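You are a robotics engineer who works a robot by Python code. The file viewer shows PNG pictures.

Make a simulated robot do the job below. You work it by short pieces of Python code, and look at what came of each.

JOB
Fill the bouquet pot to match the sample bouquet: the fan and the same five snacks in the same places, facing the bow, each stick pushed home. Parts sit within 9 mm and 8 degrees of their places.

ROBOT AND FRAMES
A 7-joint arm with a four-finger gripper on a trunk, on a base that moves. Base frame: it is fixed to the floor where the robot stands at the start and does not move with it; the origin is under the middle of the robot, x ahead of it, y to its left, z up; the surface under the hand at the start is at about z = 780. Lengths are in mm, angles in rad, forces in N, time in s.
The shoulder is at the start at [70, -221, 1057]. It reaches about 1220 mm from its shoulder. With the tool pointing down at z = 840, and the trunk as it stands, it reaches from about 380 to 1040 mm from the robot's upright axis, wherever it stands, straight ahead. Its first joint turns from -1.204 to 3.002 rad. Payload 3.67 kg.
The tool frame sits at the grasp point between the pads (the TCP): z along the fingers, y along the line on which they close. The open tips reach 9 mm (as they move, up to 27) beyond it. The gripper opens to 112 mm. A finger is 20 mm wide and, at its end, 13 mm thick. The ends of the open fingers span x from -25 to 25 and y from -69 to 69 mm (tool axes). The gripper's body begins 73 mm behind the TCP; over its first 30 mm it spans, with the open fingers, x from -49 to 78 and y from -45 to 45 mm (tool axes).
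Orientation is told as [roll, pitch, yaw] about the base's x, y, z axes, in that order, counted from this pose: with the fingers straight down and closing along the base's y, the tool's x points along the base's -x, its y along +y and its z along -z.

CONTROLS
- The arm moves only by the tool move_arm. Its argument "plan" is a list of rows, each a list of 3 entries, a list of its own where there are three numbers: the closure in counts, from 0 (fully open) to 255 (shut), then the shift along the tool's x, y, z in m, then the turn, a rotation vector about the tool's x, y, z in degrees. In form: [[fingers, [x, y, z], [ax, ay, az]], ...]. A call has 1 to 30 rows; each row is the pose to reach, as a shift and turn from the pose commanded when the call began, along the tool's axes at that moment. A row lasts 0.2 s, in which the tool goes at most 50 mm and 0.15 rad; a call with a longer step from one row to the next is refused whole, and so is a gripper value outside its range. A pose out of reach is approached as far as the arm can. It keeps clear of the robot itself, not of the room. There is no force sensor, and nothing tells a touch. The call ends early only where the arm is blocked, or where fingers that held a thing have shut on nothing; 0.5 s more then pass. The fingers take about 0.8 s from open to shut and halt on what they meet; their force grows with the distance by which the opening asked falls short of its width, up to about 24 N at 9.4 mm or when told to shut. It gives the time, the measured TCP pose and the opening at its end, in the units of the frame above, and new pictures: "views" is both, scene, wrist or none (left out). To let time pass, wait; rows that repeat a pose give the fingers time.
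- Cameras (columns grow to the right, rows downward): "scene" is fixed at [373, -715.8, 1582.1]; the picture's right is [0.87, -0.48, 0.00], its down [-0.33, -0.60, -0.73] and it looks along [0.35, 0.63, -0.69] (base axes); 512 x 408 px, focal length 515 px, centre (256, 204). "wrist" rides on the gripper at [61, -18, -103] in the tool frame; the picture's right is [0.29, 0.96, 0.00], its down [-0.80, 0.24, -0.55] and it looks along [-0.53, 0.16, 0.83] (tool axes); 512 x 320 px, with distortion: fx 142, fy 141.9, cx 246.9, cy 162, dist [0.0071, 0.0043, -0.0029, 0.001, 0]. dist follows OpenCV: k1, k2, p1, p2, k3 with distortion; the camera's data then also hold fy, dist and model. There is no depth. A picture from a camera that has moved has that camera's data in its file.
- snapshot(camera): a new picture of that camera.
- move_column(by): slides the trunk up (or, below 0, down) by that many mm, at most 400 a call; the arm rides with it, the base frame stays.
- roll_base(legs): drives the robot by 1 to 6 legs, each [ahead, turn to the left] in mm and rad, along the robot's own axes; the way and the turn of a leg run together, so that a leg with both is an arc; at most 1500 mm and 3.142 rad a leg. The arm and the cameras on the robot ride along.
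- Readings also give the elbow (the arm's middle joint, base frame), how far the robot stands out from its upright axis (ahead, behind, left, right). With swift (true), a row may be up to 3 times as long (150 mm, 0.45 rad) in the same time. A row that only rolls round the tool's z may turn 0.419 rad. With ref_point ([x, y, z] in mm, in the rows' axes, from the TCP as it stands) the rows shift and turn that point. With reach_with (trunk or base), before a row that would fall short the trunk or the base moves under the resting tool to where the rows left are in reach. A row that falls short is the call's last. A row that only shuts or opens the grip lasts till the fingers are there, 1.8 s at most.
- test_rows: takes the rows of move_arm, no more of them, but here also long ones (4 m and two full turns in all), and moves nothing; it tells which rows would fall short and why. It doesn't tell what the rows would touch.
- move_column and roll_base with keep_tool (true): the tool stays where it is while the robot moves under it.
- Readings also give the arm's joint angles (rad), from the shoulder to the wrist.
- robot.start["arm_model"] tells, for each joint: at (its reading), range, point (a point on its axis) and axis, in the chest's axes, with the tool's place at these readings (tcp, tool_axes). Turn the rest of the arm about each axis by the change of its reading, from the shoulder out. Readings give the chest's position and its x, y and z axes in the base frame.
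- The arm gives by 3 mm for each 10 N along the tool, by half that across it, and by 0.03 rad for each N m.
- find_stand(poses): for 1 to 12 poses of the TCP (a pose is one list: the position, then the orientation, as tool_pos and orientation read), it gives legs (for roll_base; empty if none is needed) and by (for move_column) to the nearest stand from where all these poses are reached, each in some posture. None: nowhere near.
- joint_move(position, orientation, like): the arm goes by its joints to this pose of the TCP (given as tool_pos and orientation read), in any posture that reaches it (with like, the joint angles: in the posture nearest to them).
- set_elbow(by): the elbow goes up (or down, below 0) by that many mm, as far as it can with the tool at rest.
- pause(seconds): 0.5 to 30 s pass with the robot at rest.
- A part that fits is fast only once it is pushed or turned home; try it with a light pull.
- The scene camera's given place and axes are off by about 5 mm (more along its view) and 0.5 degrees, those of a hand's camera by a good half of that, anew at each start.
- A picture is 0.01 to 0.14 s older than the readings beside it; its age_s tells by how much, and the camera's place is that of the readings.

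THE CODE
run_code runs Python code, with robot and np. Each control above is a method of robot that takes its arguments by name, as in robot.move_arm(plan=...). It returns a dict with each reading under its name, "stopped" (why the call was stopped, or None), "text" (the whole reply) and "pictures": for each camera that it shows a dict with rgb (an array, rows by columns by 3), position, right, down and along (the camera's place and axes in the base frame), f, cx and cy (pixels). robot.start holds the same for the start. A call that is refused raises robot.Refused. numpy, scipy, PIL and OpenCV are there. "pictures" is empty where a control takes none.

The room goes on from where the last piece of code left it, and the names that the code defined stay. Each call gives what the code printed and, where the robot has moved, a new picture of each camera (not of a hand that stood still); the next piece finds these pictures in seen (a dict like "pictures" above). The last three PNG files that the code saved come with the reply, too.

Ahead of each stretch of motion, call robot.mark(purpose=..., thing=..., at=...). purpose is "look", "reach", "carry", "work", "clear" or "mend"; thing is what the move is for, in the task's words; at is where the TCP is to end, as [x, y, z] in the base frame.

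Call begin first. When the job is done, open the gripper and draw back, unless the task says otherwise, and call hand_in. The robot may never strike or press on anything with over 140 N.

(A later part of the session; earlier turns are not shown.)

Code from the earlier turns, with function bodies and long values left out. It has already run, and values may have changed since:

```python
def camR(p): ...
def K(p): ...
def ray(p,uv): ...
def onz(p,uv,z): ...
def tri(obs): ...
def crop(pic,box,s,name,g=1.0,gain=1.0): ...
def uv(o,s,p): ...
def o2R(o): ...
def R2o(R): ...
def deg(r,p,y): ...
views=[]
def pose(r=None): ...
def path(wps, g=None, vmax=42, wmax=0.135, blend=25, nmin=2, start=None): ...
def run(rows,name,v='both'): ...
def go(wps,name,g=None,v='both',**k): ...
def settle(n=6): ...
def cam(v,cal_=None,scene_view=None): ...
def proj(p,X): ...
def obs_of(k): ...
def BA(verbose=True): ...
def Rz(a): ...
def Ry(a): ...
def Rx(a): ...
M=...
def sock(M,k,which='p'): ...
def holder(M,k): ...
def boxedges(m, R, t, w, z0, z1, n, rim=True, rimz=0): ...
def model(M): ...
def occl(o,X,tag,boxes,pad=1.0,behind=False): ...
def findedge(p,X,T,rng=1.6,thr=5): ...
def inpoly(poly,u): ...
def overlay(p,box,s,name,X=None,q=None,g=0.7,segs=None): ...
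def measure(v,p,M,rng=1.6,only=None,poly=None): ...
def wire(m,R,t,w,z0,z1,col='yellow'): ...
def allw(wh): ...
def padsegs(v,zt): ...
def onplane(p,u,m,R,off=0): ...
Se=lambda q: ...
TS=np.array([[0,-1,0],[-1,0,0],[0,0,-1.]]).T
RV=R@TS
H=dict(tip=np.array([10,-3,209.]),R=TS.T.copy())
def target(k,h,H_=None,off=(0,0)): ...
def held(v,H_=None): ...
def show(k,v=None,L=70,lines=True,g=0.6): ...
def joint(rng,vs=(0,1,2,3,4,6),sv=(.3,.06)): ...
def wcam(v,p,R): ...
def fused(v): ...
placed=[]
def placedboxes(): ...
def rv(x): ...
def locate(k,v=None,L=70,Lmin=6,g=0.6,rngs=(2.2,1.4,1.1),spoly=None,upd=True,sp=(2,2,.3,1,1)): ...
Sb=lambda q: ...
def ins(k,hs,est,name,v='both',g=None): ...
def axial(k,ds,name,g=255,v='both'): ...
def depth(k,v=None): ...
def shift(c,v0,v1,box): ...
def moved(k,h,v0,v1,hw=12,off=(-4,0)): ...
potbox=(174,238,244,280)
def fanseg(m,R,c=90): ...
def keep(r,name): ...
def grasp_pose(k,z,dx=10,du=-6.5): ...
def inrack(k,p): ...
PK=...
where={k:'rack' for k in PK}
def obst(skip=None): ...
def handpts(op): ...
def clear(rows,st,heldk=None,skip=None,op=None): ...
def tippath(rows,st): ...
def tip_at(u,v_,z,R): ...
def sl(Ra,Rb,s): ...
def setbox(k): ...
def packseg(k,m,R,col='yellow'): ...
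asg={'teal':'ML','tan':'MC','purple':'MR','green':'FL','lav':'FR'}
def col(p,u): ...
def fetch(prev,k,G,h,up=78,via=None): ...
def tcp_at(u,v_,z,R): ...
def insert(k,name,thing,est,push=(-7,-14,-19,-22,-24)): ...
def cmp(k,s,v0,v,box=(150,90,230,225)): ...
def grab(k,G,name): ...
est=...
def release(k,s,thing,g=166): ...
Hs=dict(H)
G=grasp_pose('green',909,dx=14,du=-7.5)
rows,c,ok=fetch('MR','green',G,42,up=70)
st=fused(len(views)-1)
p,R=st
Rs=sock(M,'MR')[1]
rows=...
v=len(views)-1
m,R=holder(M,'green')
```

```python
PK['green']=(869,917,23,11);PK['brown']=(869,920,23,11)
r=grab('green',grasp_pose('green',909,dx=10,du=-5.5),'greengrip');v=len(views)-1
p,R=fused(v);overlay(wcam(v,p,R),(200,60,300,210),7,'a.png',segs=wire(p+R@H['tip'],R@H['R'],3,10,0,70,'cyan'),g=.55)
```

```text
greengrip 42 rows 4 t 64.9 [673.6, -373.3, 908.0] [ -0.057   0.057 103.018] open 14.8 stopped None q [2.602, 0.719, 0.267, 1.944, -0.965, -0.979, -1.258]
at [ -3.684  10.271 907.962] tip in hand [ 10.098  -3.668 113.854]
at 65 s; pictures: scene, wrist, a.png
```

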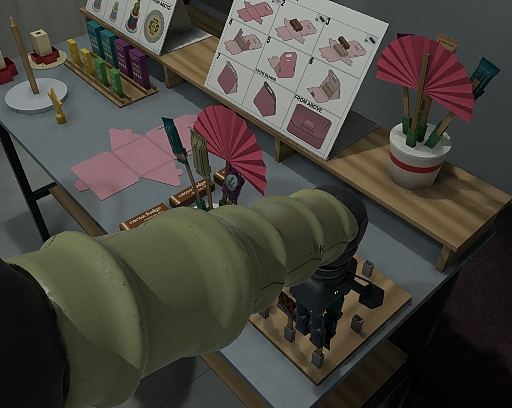

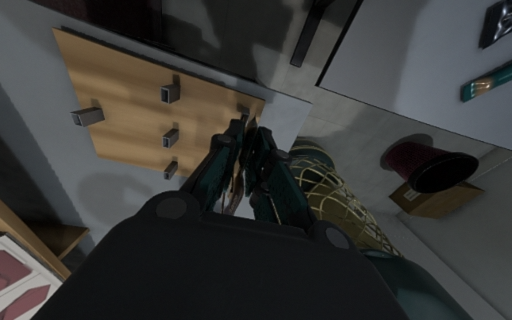

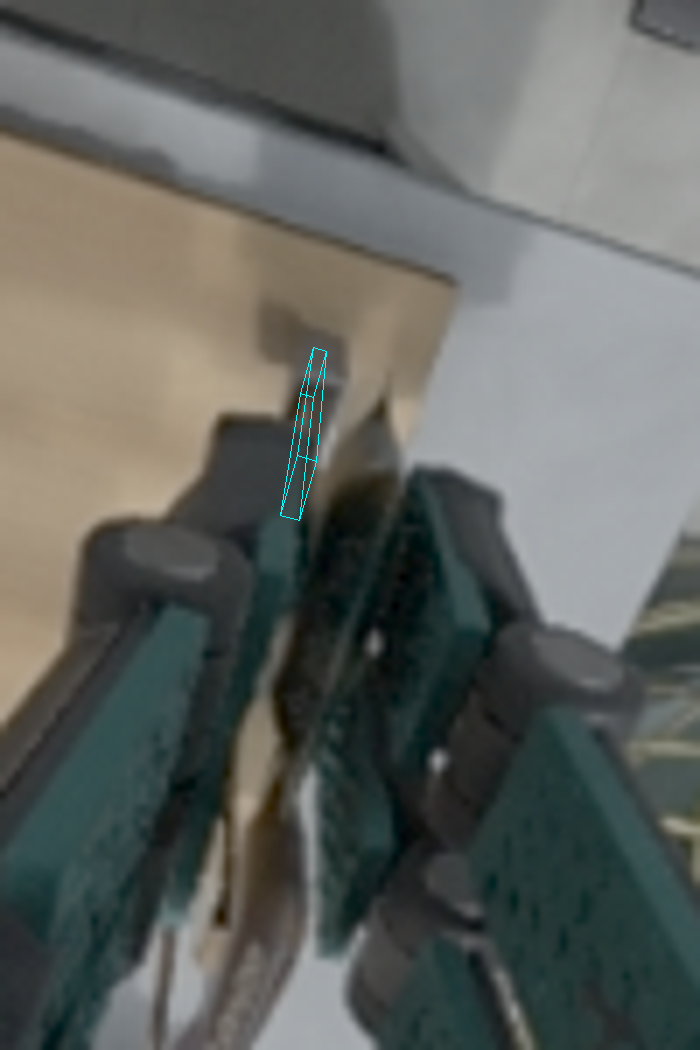

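```python
setbox('green');st=fused(len(views)-1);p,R=st;T=target('FL',15)
rows=path([(p+[0,0,62],R),tip_at(-142,-45,895,R),tip_at(-135,150,945,sl(R,T[1],.75)),tip_at(-118,255,948,T[1]),T],blend=25,vmax=38,start=st)
tippath(rows,st);c=clear(rows,st,'green',op=15);tr=robot.test_rows(plan=rows)['text'];print(tr)
if c>5 and 'every row' in tr:
    robot.mark(purpose="carry",thing="green snack",at=target('FL',-32)[0].tolist())
    r=run(rows,'greenover');settle(4);where['green']=None
    est=locate('FL',L=60,Lmin=5);print(r['chest axes'][0])
```

```text
tip [-99. -65. 813.]
   tip [-101.  -64.  848.]
   tip [-120.  -55.  875.]
   tip [-140.  -37.  895.]
   tip [-141.   -7.  904.]
   tip [-139.   26.  912.]
   tip [-138.   59.  921.]
   tip [-137.   92.  929.]
   tip [-136.  125.  938.]
   tip [-133.  158.  945.]
   tip [-128.  193.  946.]
   tip [-122.  227.  947.]
   tip [-116.  259.  941.]
   tip [-112.  268.  926.]
clearance [('brown', (6.2, 1)), ('lav', (17.8, 7)), ('teal', (23.4, 13)), ('tan', (27.0, 12))]
every row is in reach
greenover 43 rows 14 t 68.2 [554.0, -28.3, 1032.3] [-13.808  13.808 102.617] open 14.8 stopped None q [2.747, 0.258, 0.771, 2.213, -1.009, -0.963, -0.48]
x [ 0.009 -0.198  0.083 -0.015 -0.057  0.025 -0.682 -0.148  0.     0.069  0.036] n 110 [11, 28] cost 17.7 tip in hand [  9.488  -4.833 113.842]
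tip in socket frame [ 1.927  3.857 17.517] tilt [-0.075 -0.272 -0.172]
[1.0, -0.0002, 0.0]
at 68 s; pictures: scene, wrist, a.png, b.png
```

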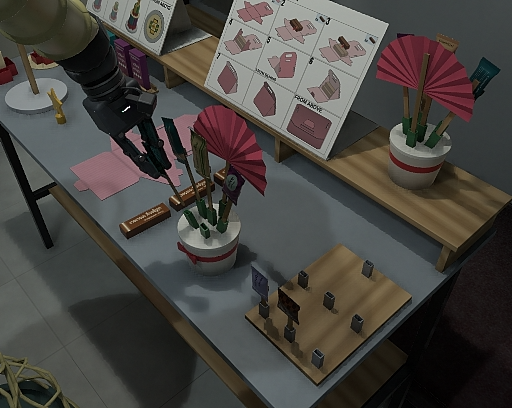

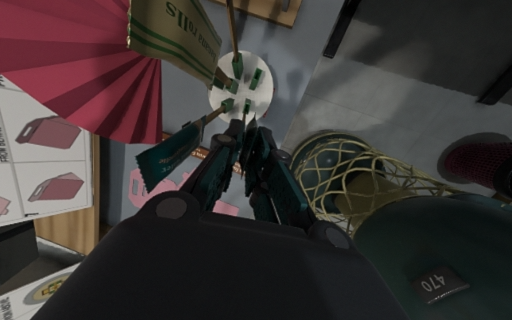

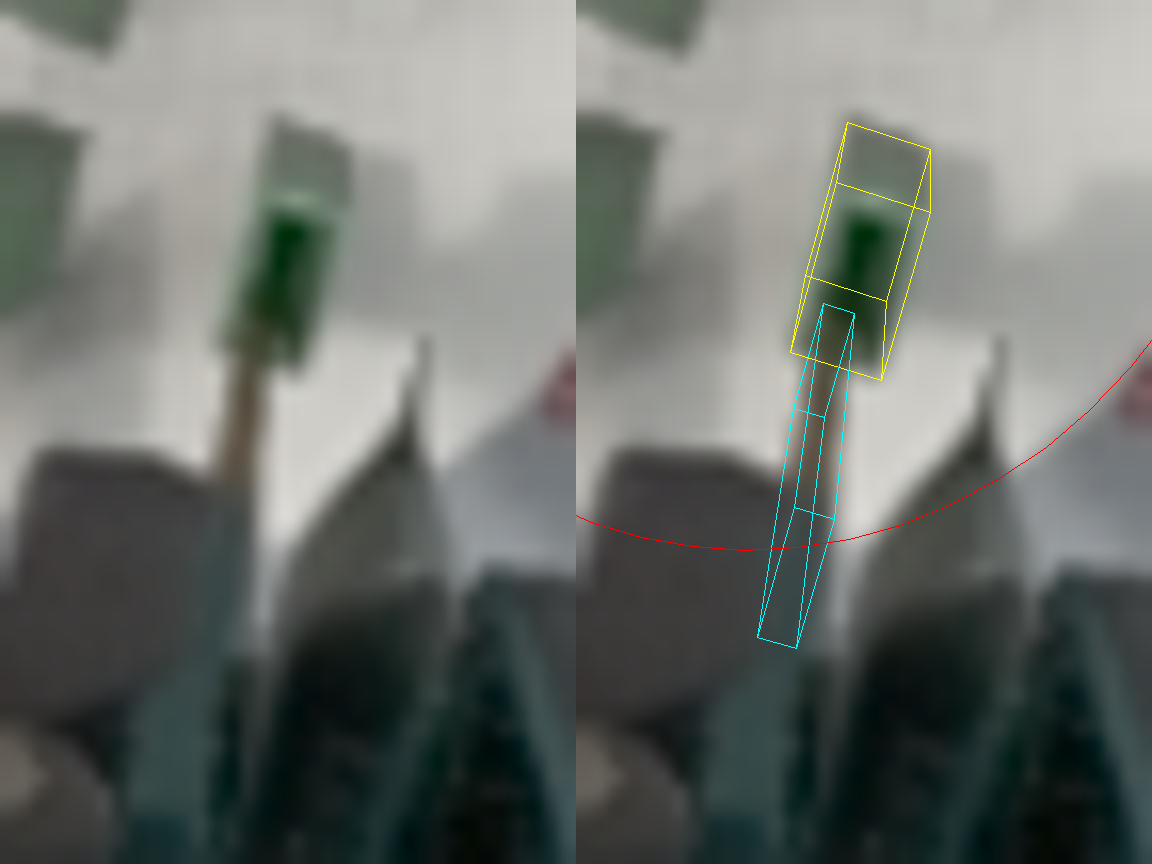

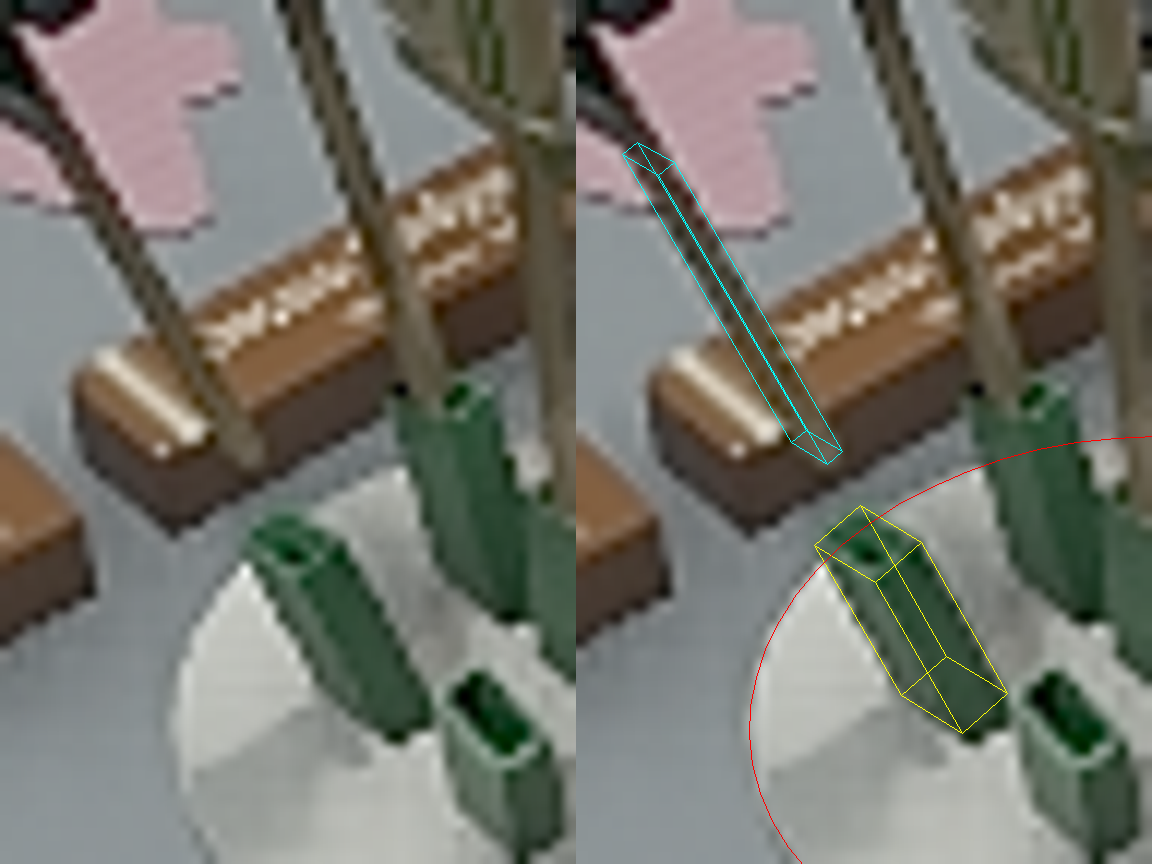

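```python
st=target('FL',15);clear(path([target('FL',-35)],g=190,start=st),st,'green',op=15)
def insert(k,name,thing,est,push=(-7,-14,-19,-22,-23)):
    v0=len(views)-1
    r=ins(k,[10,5,1,-3,-9,-15],est,name+'in');d=depth(k);print('  depth',d,r['chest axes'][0],'pot',shift('scene',v0,len(views)-1,potbox))
    if d[2]>-11.5 or r['stopped']: print('NOT IN');return False
    robot.mark(purpose="work",thing=thing,at=target(k,-32)[0].tolist())
    r=axial(k,list(push),name+'push');v=len(views)-1
    print('  depth',depth(k),r['chest axes'][0],'pot',shift('scene',v0,v,potbox),'in hand',shift('wrist',v0,v,(245,122,256,145)))
    return True
ok=insert('FL','green','green snack',est)
if ok and depth('FL')[2]<-30.5: release('green','FL','green snack',g=190)
```

```text
clearance [('teal', (7.8, 2)), ('tan', (10.7, 2)), ('teal stick', (24.4, 2)), ('tan stick', (29.9, 2))]
greenin 44 rows 6 t 69.8 [562.4, -41.9, 1001.9] [-13.465  13.98  102.731] open 14.8 stopped None q [2.717, 0.248, 0.723, 2.229, -1.061, -0.911, -0.463]
  depth [ -0.474  -3.455 -15.331] [1.0, 0.0, -0.0002] pot [0.04 0.  ]
greenpush 45 rows 5 t 70.9 [566.7, -43.5, 986.4] [-13.751  14.095 102.617] open 14.6 stopped None q [2.693, 0.234, 0.707, 2.232, -1.098, -0.887, -0.433]
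  depth [  0.316  -2.52  -32.573] [1.0, 0.0001, 0.0011] pot [0.041 0.004] in hand [-0.085  0.128]
greenopen 46 rows 1 t 71.9 [568.0, -44.6, 982.3] [-13.35   13.808 103.132] open 27.8 stopped None q [2.69, 0.239, 0.705, 2.232, -1.098, -0.887, -0.447]
at 72 s; pictures: scene, wrist, a.png, b.png
```

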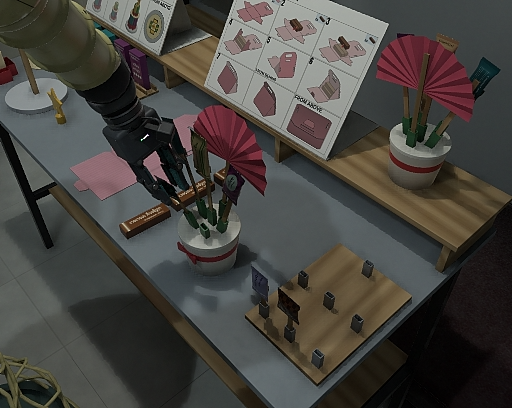

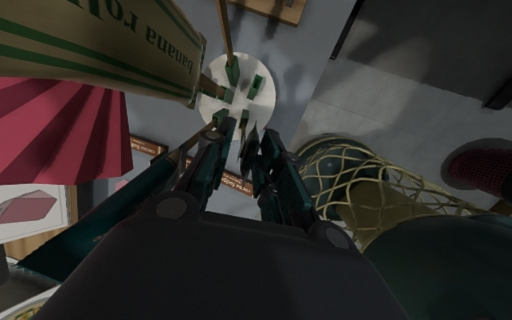

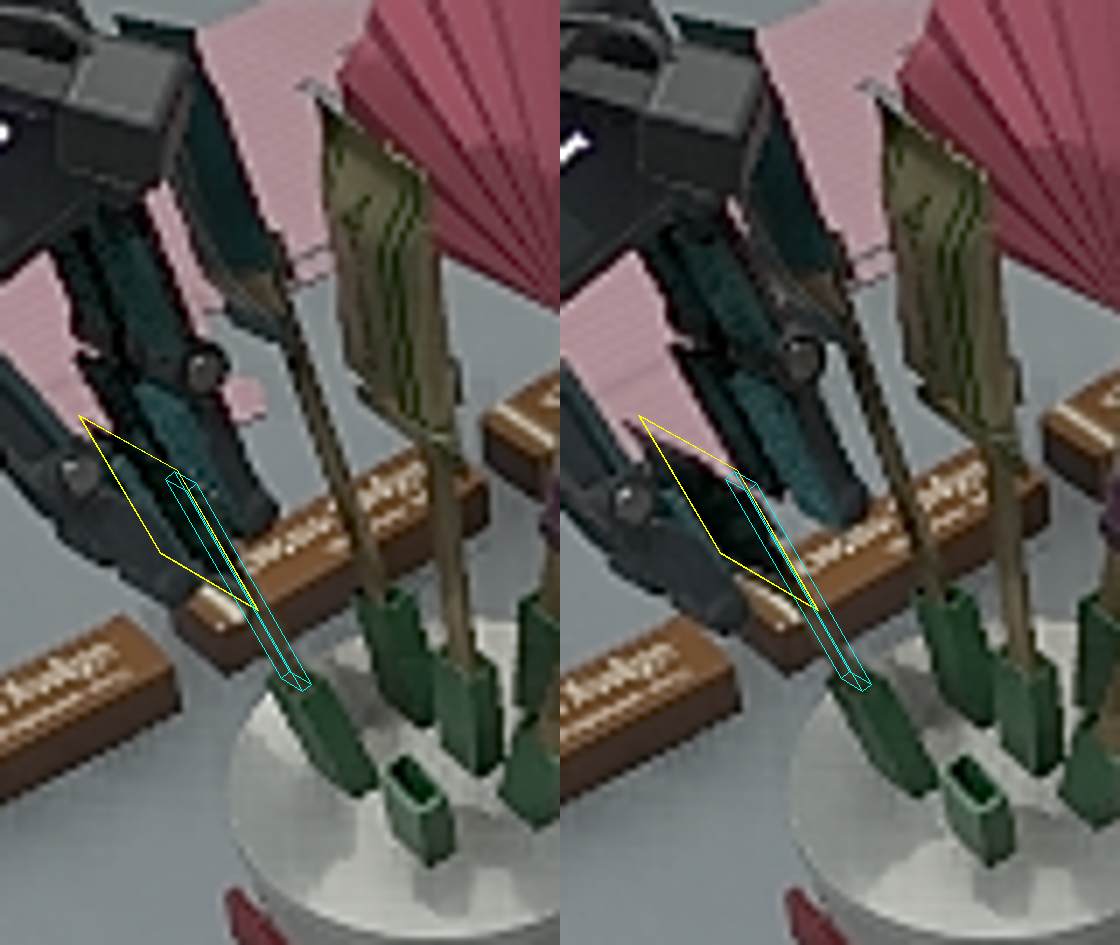

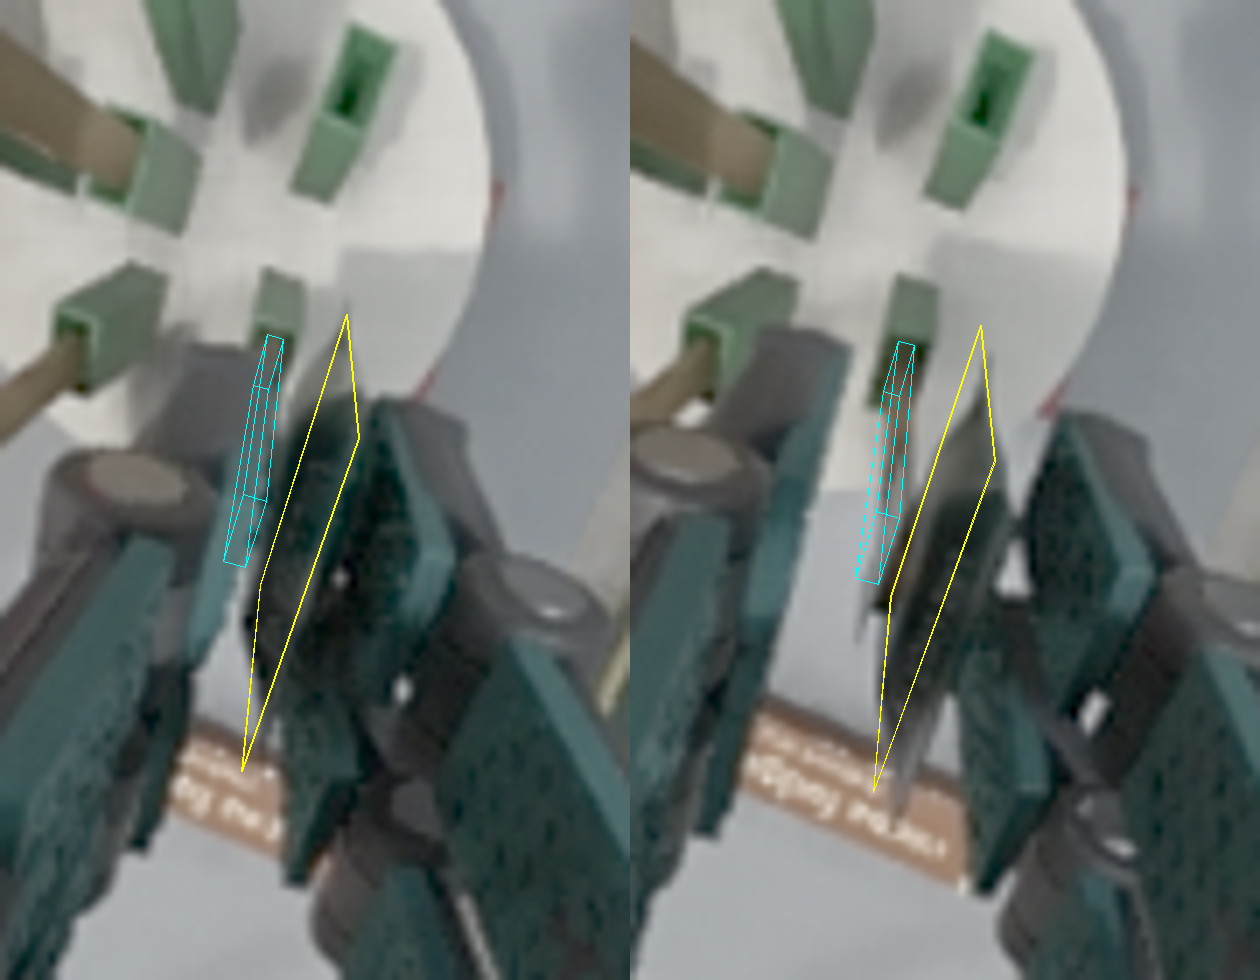

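```python
G=grasp_pose('lav',909,dx=11,du=-7)
st=fused(len(views)-1);p,R=st;Rs=sock(M,'FL')[1]
rows=path([(p+Rs[:,2]*68-Rs[:,0]*3,R),tcp_at(-145,135,1030,sl(R,G[1],.8)),(G[0]+[0,0,92],G[1]),(G[0]+[0,0,47],G[1])],g=lambda s:190-30*np.clip((s-.4)/.4,0,1),blend=24,start=st)
c=clear(rows,st);tr=robot.test_rows(plan=rows)['text'];print(tr)
if c>2.5 and 'every row' in tr:
    robot.mark(purpose="reach",thing="lavender snack",at=G[0].tolist())
    r=run(rows,'lavpre');v=len(views)-1;print(inrack('lav',fused(v)[0]))
    m,R=holder(M,'lav');overlay(wcam(v,*fused(v)),(170,40,330,220),6,'a.png',segs=packseg('lav',m-R[:,0]*.5,R@Ry(-1.8)),g=.55)
```

```text
clearance [('purple', (0.0, 6)), ('green', (5.2, 0)), ('teal', (8.2, 0)), ('lav', (9.7, 9))]
every row is in reach
at 72 s; pictures: scene, wrist
```

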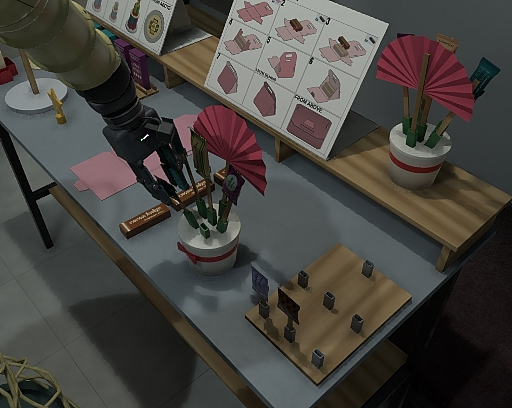

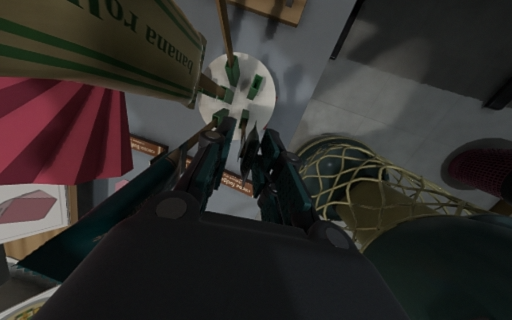

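```python
rows=path([(p+Rs[:,2]*68-Rs[:,0]*3,R),tcp_at(-158,150,1030,sl(R,G[1],.7)),tcp_at(-128,88,1000,G[1]),(G[0]+[0,0,50],G[1])],g=lambda s:190-28*np.clip((s-.5)/.4,0,1),blend=24,vmax=36,start=st)
c=clear(rows,st);tr=robot.test_rows(plan=rows)['text'];print(tr)
s2=(G[0]+[0,0,50],G[1]);c2=clear(path([G],g=162,start=s2),s2)
if c>4 and c2>4 and 'every row' in tr:
    robot.mark(purpose="reach",thing="lavender snack",at=G[0].tolist())
    r=run(rows,'lavpre');v=len(views)-1;print(inrack('lav',fused(v)[0]))
    m,R_=holder(M,'lav');overlay(wcam(v,*fused(v)),(170,40,330,220),6,'a.png',segs=packseg('lav',m-R_[:,0]*.5,R_@Ry(-1.8)),g=.55)
```

```text
clearance [('purple', (0.9, 8)), ('green', (5.2, 0)), ('teal', (8.1, 0)), ('tan', (10.3, 0))]
every row is in reach
clearance [('purple', (5.9, 1)), ('lav', (7.5, 0)), ('lav stick', (21.5, 2)), ('fan', (27.9, 2))]
at 72 s; pictures: scene, wrist
```

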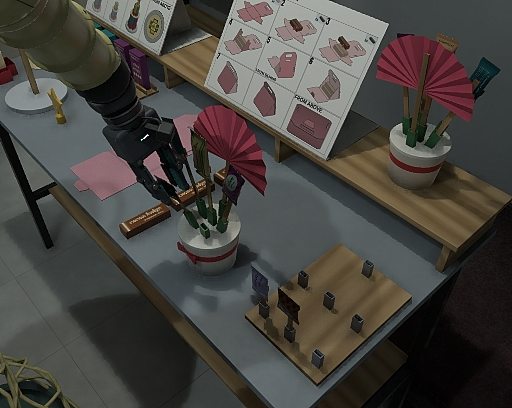

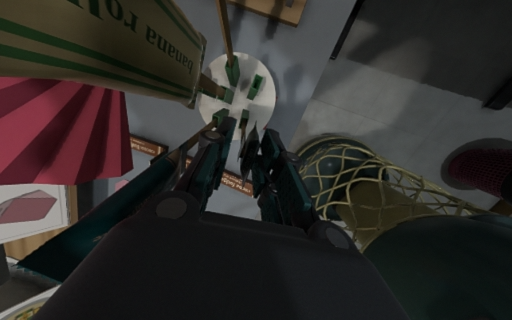

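```python
_obst=obst
def obst(skip=None):
    B_=[b for b in _obst(skip) if b[3]!='purple'];m,R=sock(M,'MR');b=m-16*R[:,2];R=R@Ry(-2)@Rx(2)
    return B_+[(b+R@[-7.5,0,16+121],R,[9,19,39],'purple')]
def handpts(op):
    o=op/2;Q=[]
    for s in(-1,1):
        for x in(-25,-12,0,12,25):
            for z,y0,y1 in((27,o,o+13),(10,o,o+15),(-10,o,o+19),(-25,o,o+26),(-45,o+5,o+27),(-60,o+5,max(40,o+27))):
                Q+=[[x,s*y0,z],[x,s*y1,z]]
    for x in np.linspace(-49,78,9):
        for y in np.linspace(-45,45,7): Q+=[[x,y,z] for z in(-73,-88,-103,-118,-133,-148,-163)]
    return np.array(Q,float)
G=grasp_pose('lav',909,dx=8.5,du=-7)
rows=path([(p+Rs[:,2]*68-Rs[:,0]*3,R),tcp_at(-158,125,1025,sl(R,G[1],.6)),tcp_at(-125,66,995,G[1]),(G[0]+[0,0,50],G[1])],g=lambda s:190-28*np.clip((s-.5)/.4,0,1),blend=24,vmax=36,start=st)
c=clear(rows,st);tr=robot.test_rows(plan=rows)['text'];print(tr)
s2=(G[0]+[0,0,50],G[1]);c2=clear(path([G],g=162,start=s2),s2)
if c>4 and c2>4 and 'every row' in tr:
    robot.mark(purpose="reach",thing="lavender snack",at=G[0].tolist())
    r=run(rows,'lavpre');v=len(views)-1;print(inrack('lav',fused(v)[0]))
    m,R_=holder(M,'lav');overlay(wcam(v,*fused(v)),(170,40,330,220),6,'a.png',segs=packseg('lav',m-R_[:,0]*.5,R_@Ry(-1.8)),g=.55)
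```

```text
clearance [('green', (5.2, 0)), ('teal', (8.0, 0)), ('purple', (10.2, 8)), ('tan', (10.3, 0))]
every row is in reach
clearance [('lav', (7.5, 0)), ('purple', (12.1, 1)), ('lav stick', (21.5, 2)), ('brown', (28.0, 0))]
lavpre 47 rows 12 t 74.8 [639.7, -251.6, 958.6] [ -0.115  -0.057 103.132] open 41.3 stopped None q [2.576, 0.7, 0.527, 2.046, -0.99, -1.087, -0.997]
[ -8.004   6.909 959.122]
at 75 s; pictures: scene, wrist, a.png
```

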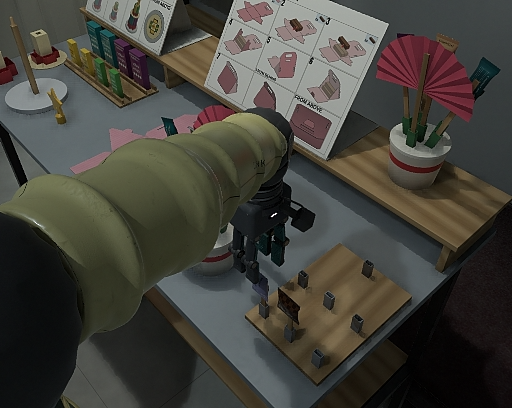

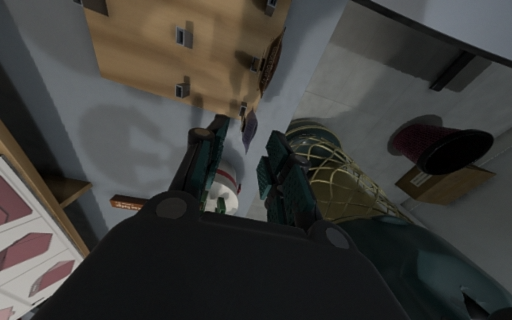

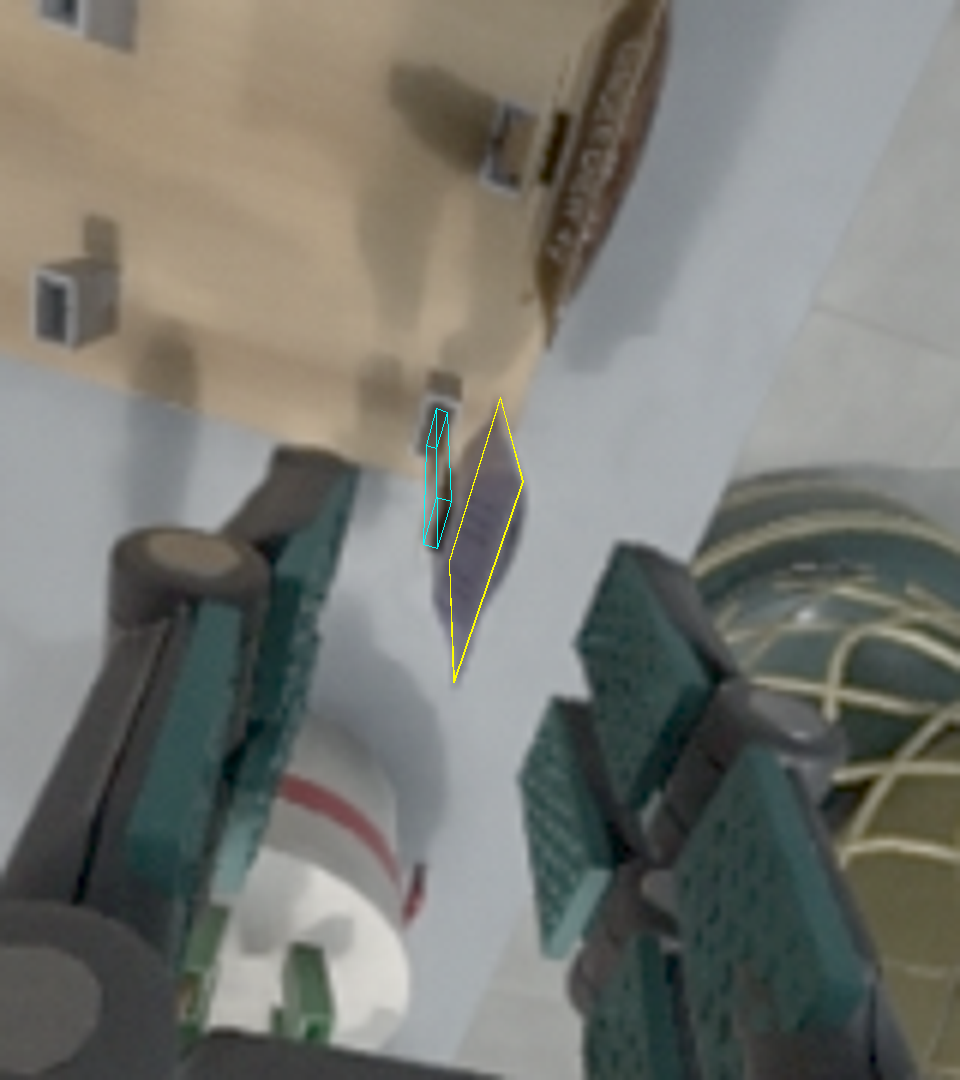

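```python
r=grab('lav',grasp_pose('lav',909,dx=9,du=-7.5),'lavgrip')
if 12<r['opening']<22:
    setbox('lav');st=fused(len(views)-1);p,R=st;T=target('FR',15)
    rows=path([(p+[0,0,62],R),tip_at(-132,90,905,sl(R,T[1],.7)),tip_at(-122,195,950,T[1]),T],blend=25,vmax=34,start=st)
    tippath(rows,st);c=clear(rows,st,'lav',op=18);tr=robot.test_rows(plan=rows)['text'];print(tr)
    if c>6 and 'every row' in tr:
        robot.mark(purpose="carry",thing="lavender snack",at=target('FR',-32)[0].tolist())
        r=run(rows,'lavover');settle(4);where['lav']=None;H0=dict(H)
        est=locate('FR',L=60,Lmin=5,spoly=[(0,0),(512,0),(512,408),(0,408)],sp=(.7,1,.3,.7,.3));print(r['chest axes'][0])
```

```text
lavgrip 48 rows 4 t 76.2 [640.8, -249.2, 908.4] [ -0.057   0.    102.674] open 16.3 stopped None q [2.513, 0.682, 0.501, 2.068, -1.047, -1.002, -0.949]
at [ -7.385   9.434 908.257] tip in hand [  9.368  -7.482 114.131]
   tip [-100.   65.  811.]
   tip [-101.   65.  844.]
   tip [-110.   73.  871.]
   tip [-125.   86.  895.]
   tip [-130.  110.  913.]
   tip [-127.  143.  927.]
   tip [-124.  176.  942.]
   tip [-118.  202.  939.]
   tip [-112.  211.  926.]
clearance [('purple', (11.3, 0)), ('tan', (21.8, 8)), ('brown', (22.1, 0)), ('fan', (29.6, 0))]
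every row is in reach
lavover 49 rows 9 t 78.5 [577.4, -141.0, 1033.3] [-12.605 -13.98  103.419] open 16.3 stopped None q [2.7, 0.756, 0.656, 2.225, -0.909, -0.869, -0.82]
x [ 0.002 -0.303  0.157 -0.049 -0.009  0.014 -0.1   -0.739  0.001 -0.656  0.01 ] n 72 [15, 0] cost 8.9 tip in hand [  9.289  -6.875 114.208]
tip in socket frame [-0.933 -0.938 14.44 ] tilt [ 0.06   0.563 -0.1  ]
[1.0, -0.0002, 0.0001]
at 78 s; pictures: scene, wrist, a.png, b.png
```

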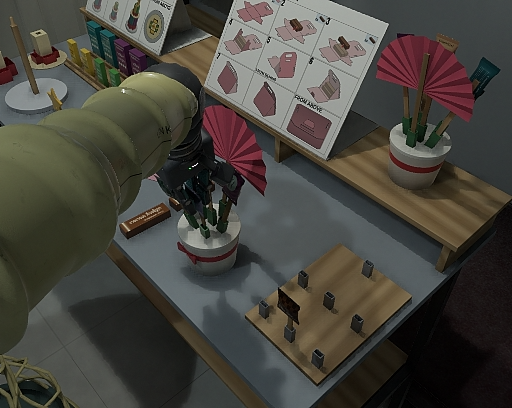

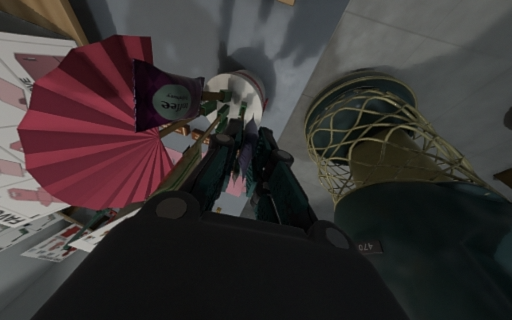

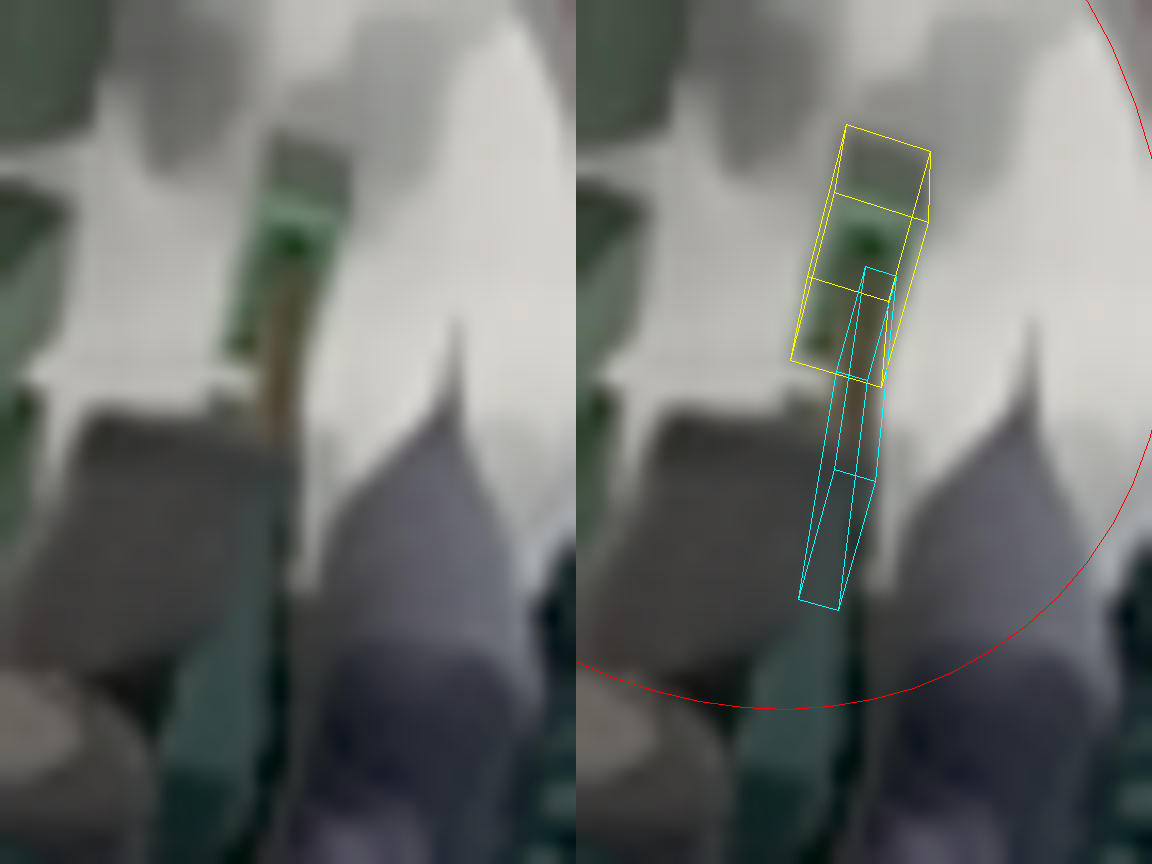

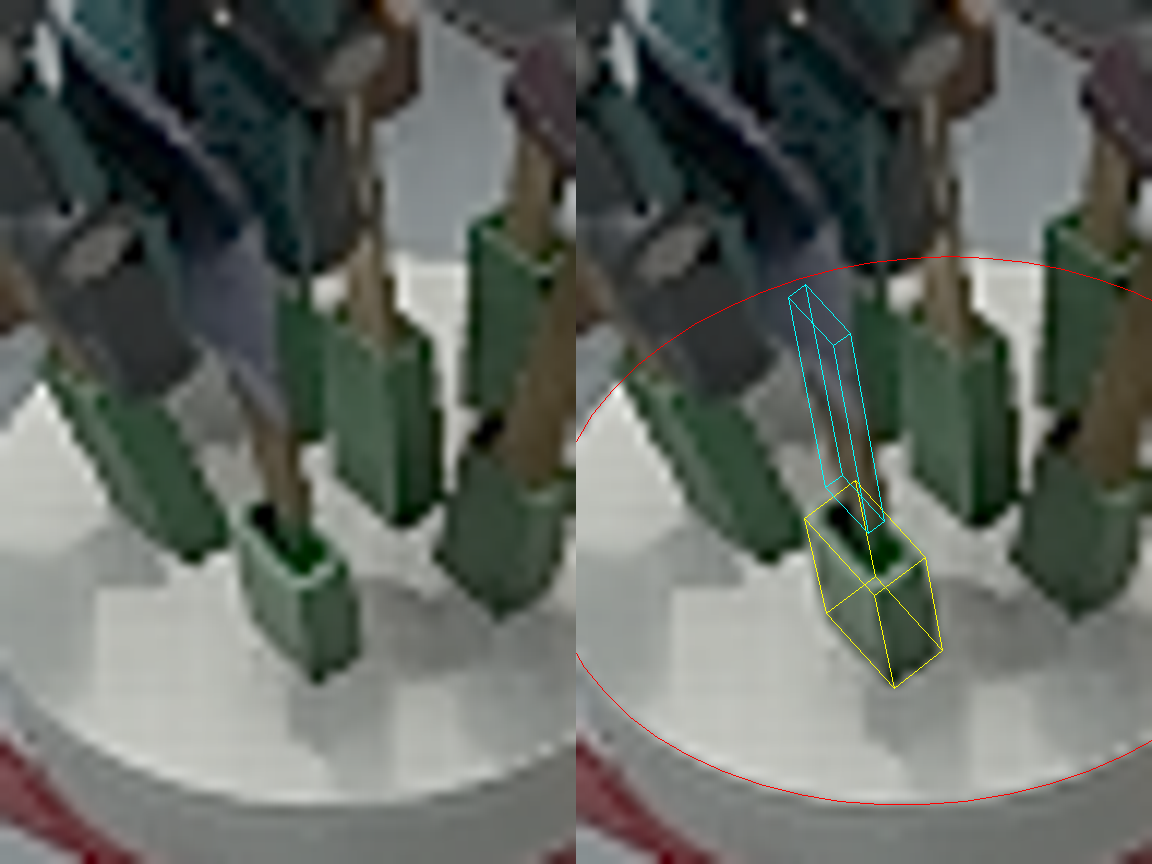

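```python
st=target('FR',15);c=clear(path([target('FR',-35)],g=187,start=st),st,'lav',op=17)
def release(k,s,thing,g=166):
    v0=len(views)-1
    robot.mark(purpose="clear",thing=thing,at=(pose()[0]+sock(M,s)[1][:,2]*70).tolist())
    r=axial(s,[5],k+'open',g=[g]);v=len(views)-1
    where[k]=s;z0,z1,hw,t=PK[k];placed.append((s,(z0-826,z1-826,hw+1)));cmp(k,s,v0,v,(165,125,245,260))
if c>3:
    ok=insert('FR','lav','lavender snack',est)
    if ok and depth('FR')[2]<-30.5: release('lav','FR','lavender snack',g=187)
```

```text
clearance [('tan', (6.7, 2)), ('purple', (6.9, 2)), ('green', (18.8, 2)), ('tan stick', (24.7, 2))]
lavin 50 rows 6 t 80.1 [581.2, -130.2, 1008.4] [-13.293 -13.579 103.591] open 16.7 stopped None q [2.67, 0.717, 0.637, 2.243, -0.953, -0.798, -0.785]
  depth [  0.434   2.813 -13.738] [1.0, -0.0001, -0.0002] pot [0.004 0.005]
lavpush 51 rows 5 t 81.4 [584.3, -124.8, 990.6] [-13.407 -13.636 103.591] open 16.7 stopped None q [2.648, 0.693, 0.621, 2.248, -0.981, -0.75, -0.766]
  depth [  1.324   2.454 -33.122] [1.0, -0.0002, 0.0005] pot [0.001 0.012] in hand [-0.126  0.695]
lavopen 52 rows 1 t 82.1 [586.1, -125.4, 990.6] [-13.407 -13.579 103.705] open 30.2 stopped None q [2.648, 0.695, 0.621, 2.246, -0.979, -0.752, -0.77]
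at 82 s; pictures: scene, wrist, a.png, b.png
```

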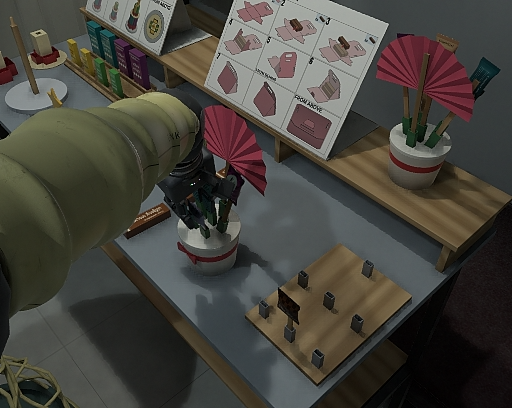

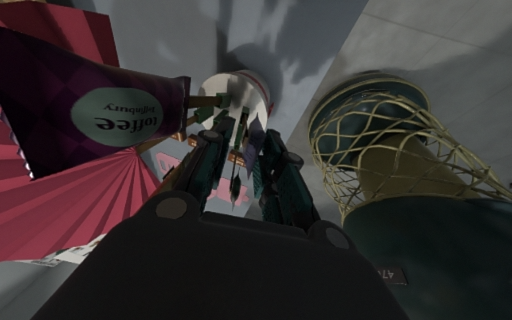

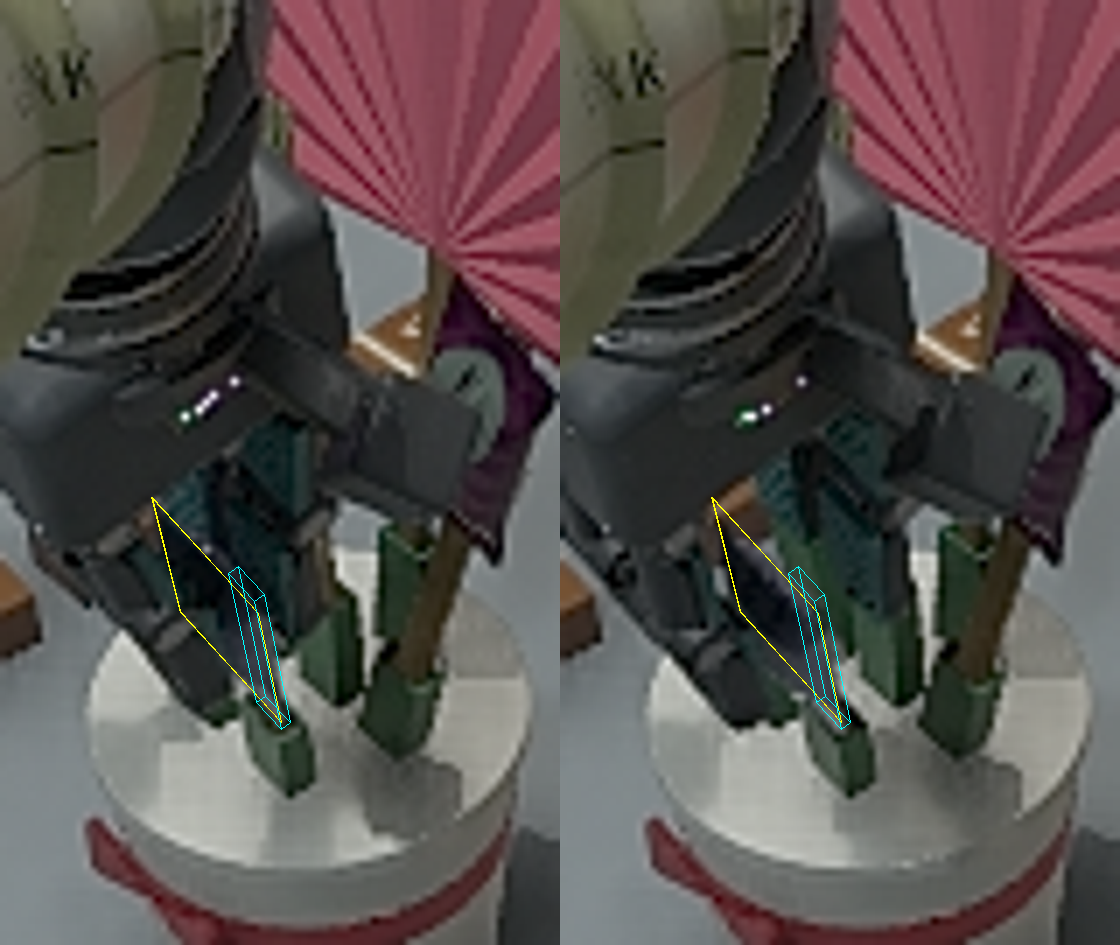

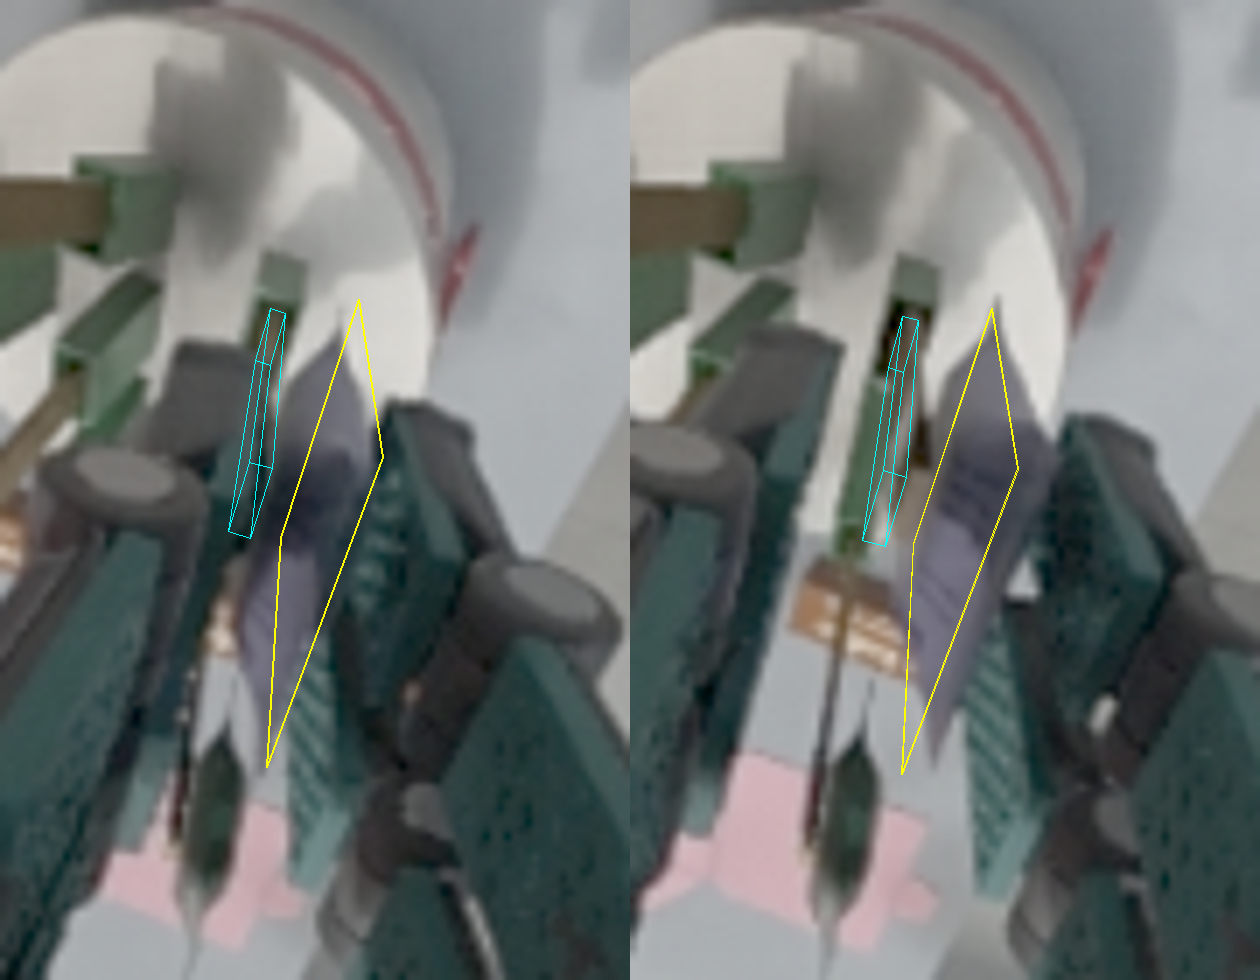

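```python
st=fused(len(views)-1);p,R=st;Rs=sock(M,'FR')[1]
E=(np.array([565,-60,1200.]),sl(R,RV,.8))
rows=path([(p+Rs[:,2]*25-Rs[:,0]*3,R),(p+Rs[:,2]*85-Rs[:,0]*5,R),E],g=lambda s:187*(1-np.clip((s-.5)/.5,0,1)),blend=28,vmax=32,start=st)
c=clear(rows,st);tr=robot.test_rows(plan=rows)['text'];print(tr)
if c>0.5 and 'every row' in tr:
    robot.mark(purpose="clear",thing="bouquet",at=E[0].tolist())
    r=run(rows,'done');settle(5);v=len(views)-1
    sg=fanseg(*sock(M,'B'))+allw('p')[-1:]
    for k,s in asg.items(): sg+=packseg(k,*sock(M,s))[:6]
    overlay(cam('S',None,v),(150,95,280,285),6,'a.png',segs=sg);overlay(cam('S',None,v),(150,95,280,285),6,'b.png')
    overlay(wcam(v,*fused(v)),(140,30,300,190),6,'c.png',segs=sg)
```

```text
clearance [('lav', (2.0, 0)), ('tan', (6.7, 0)), ('purple', (6.8, 0)), ('green', (19.2, 0))]
every row is in reach
done 53 rows 9 t 84.4 [561.6, -59.7, 1198.3] [ -2.693  -2.578 102.789] open 111.9 stopped None q [2.759, 0.511, 0.887, 1.946, -0.623, -1.318, -0.827]
at 84 s; pictures: scene, wrist, a.png, b.png, c.png
```

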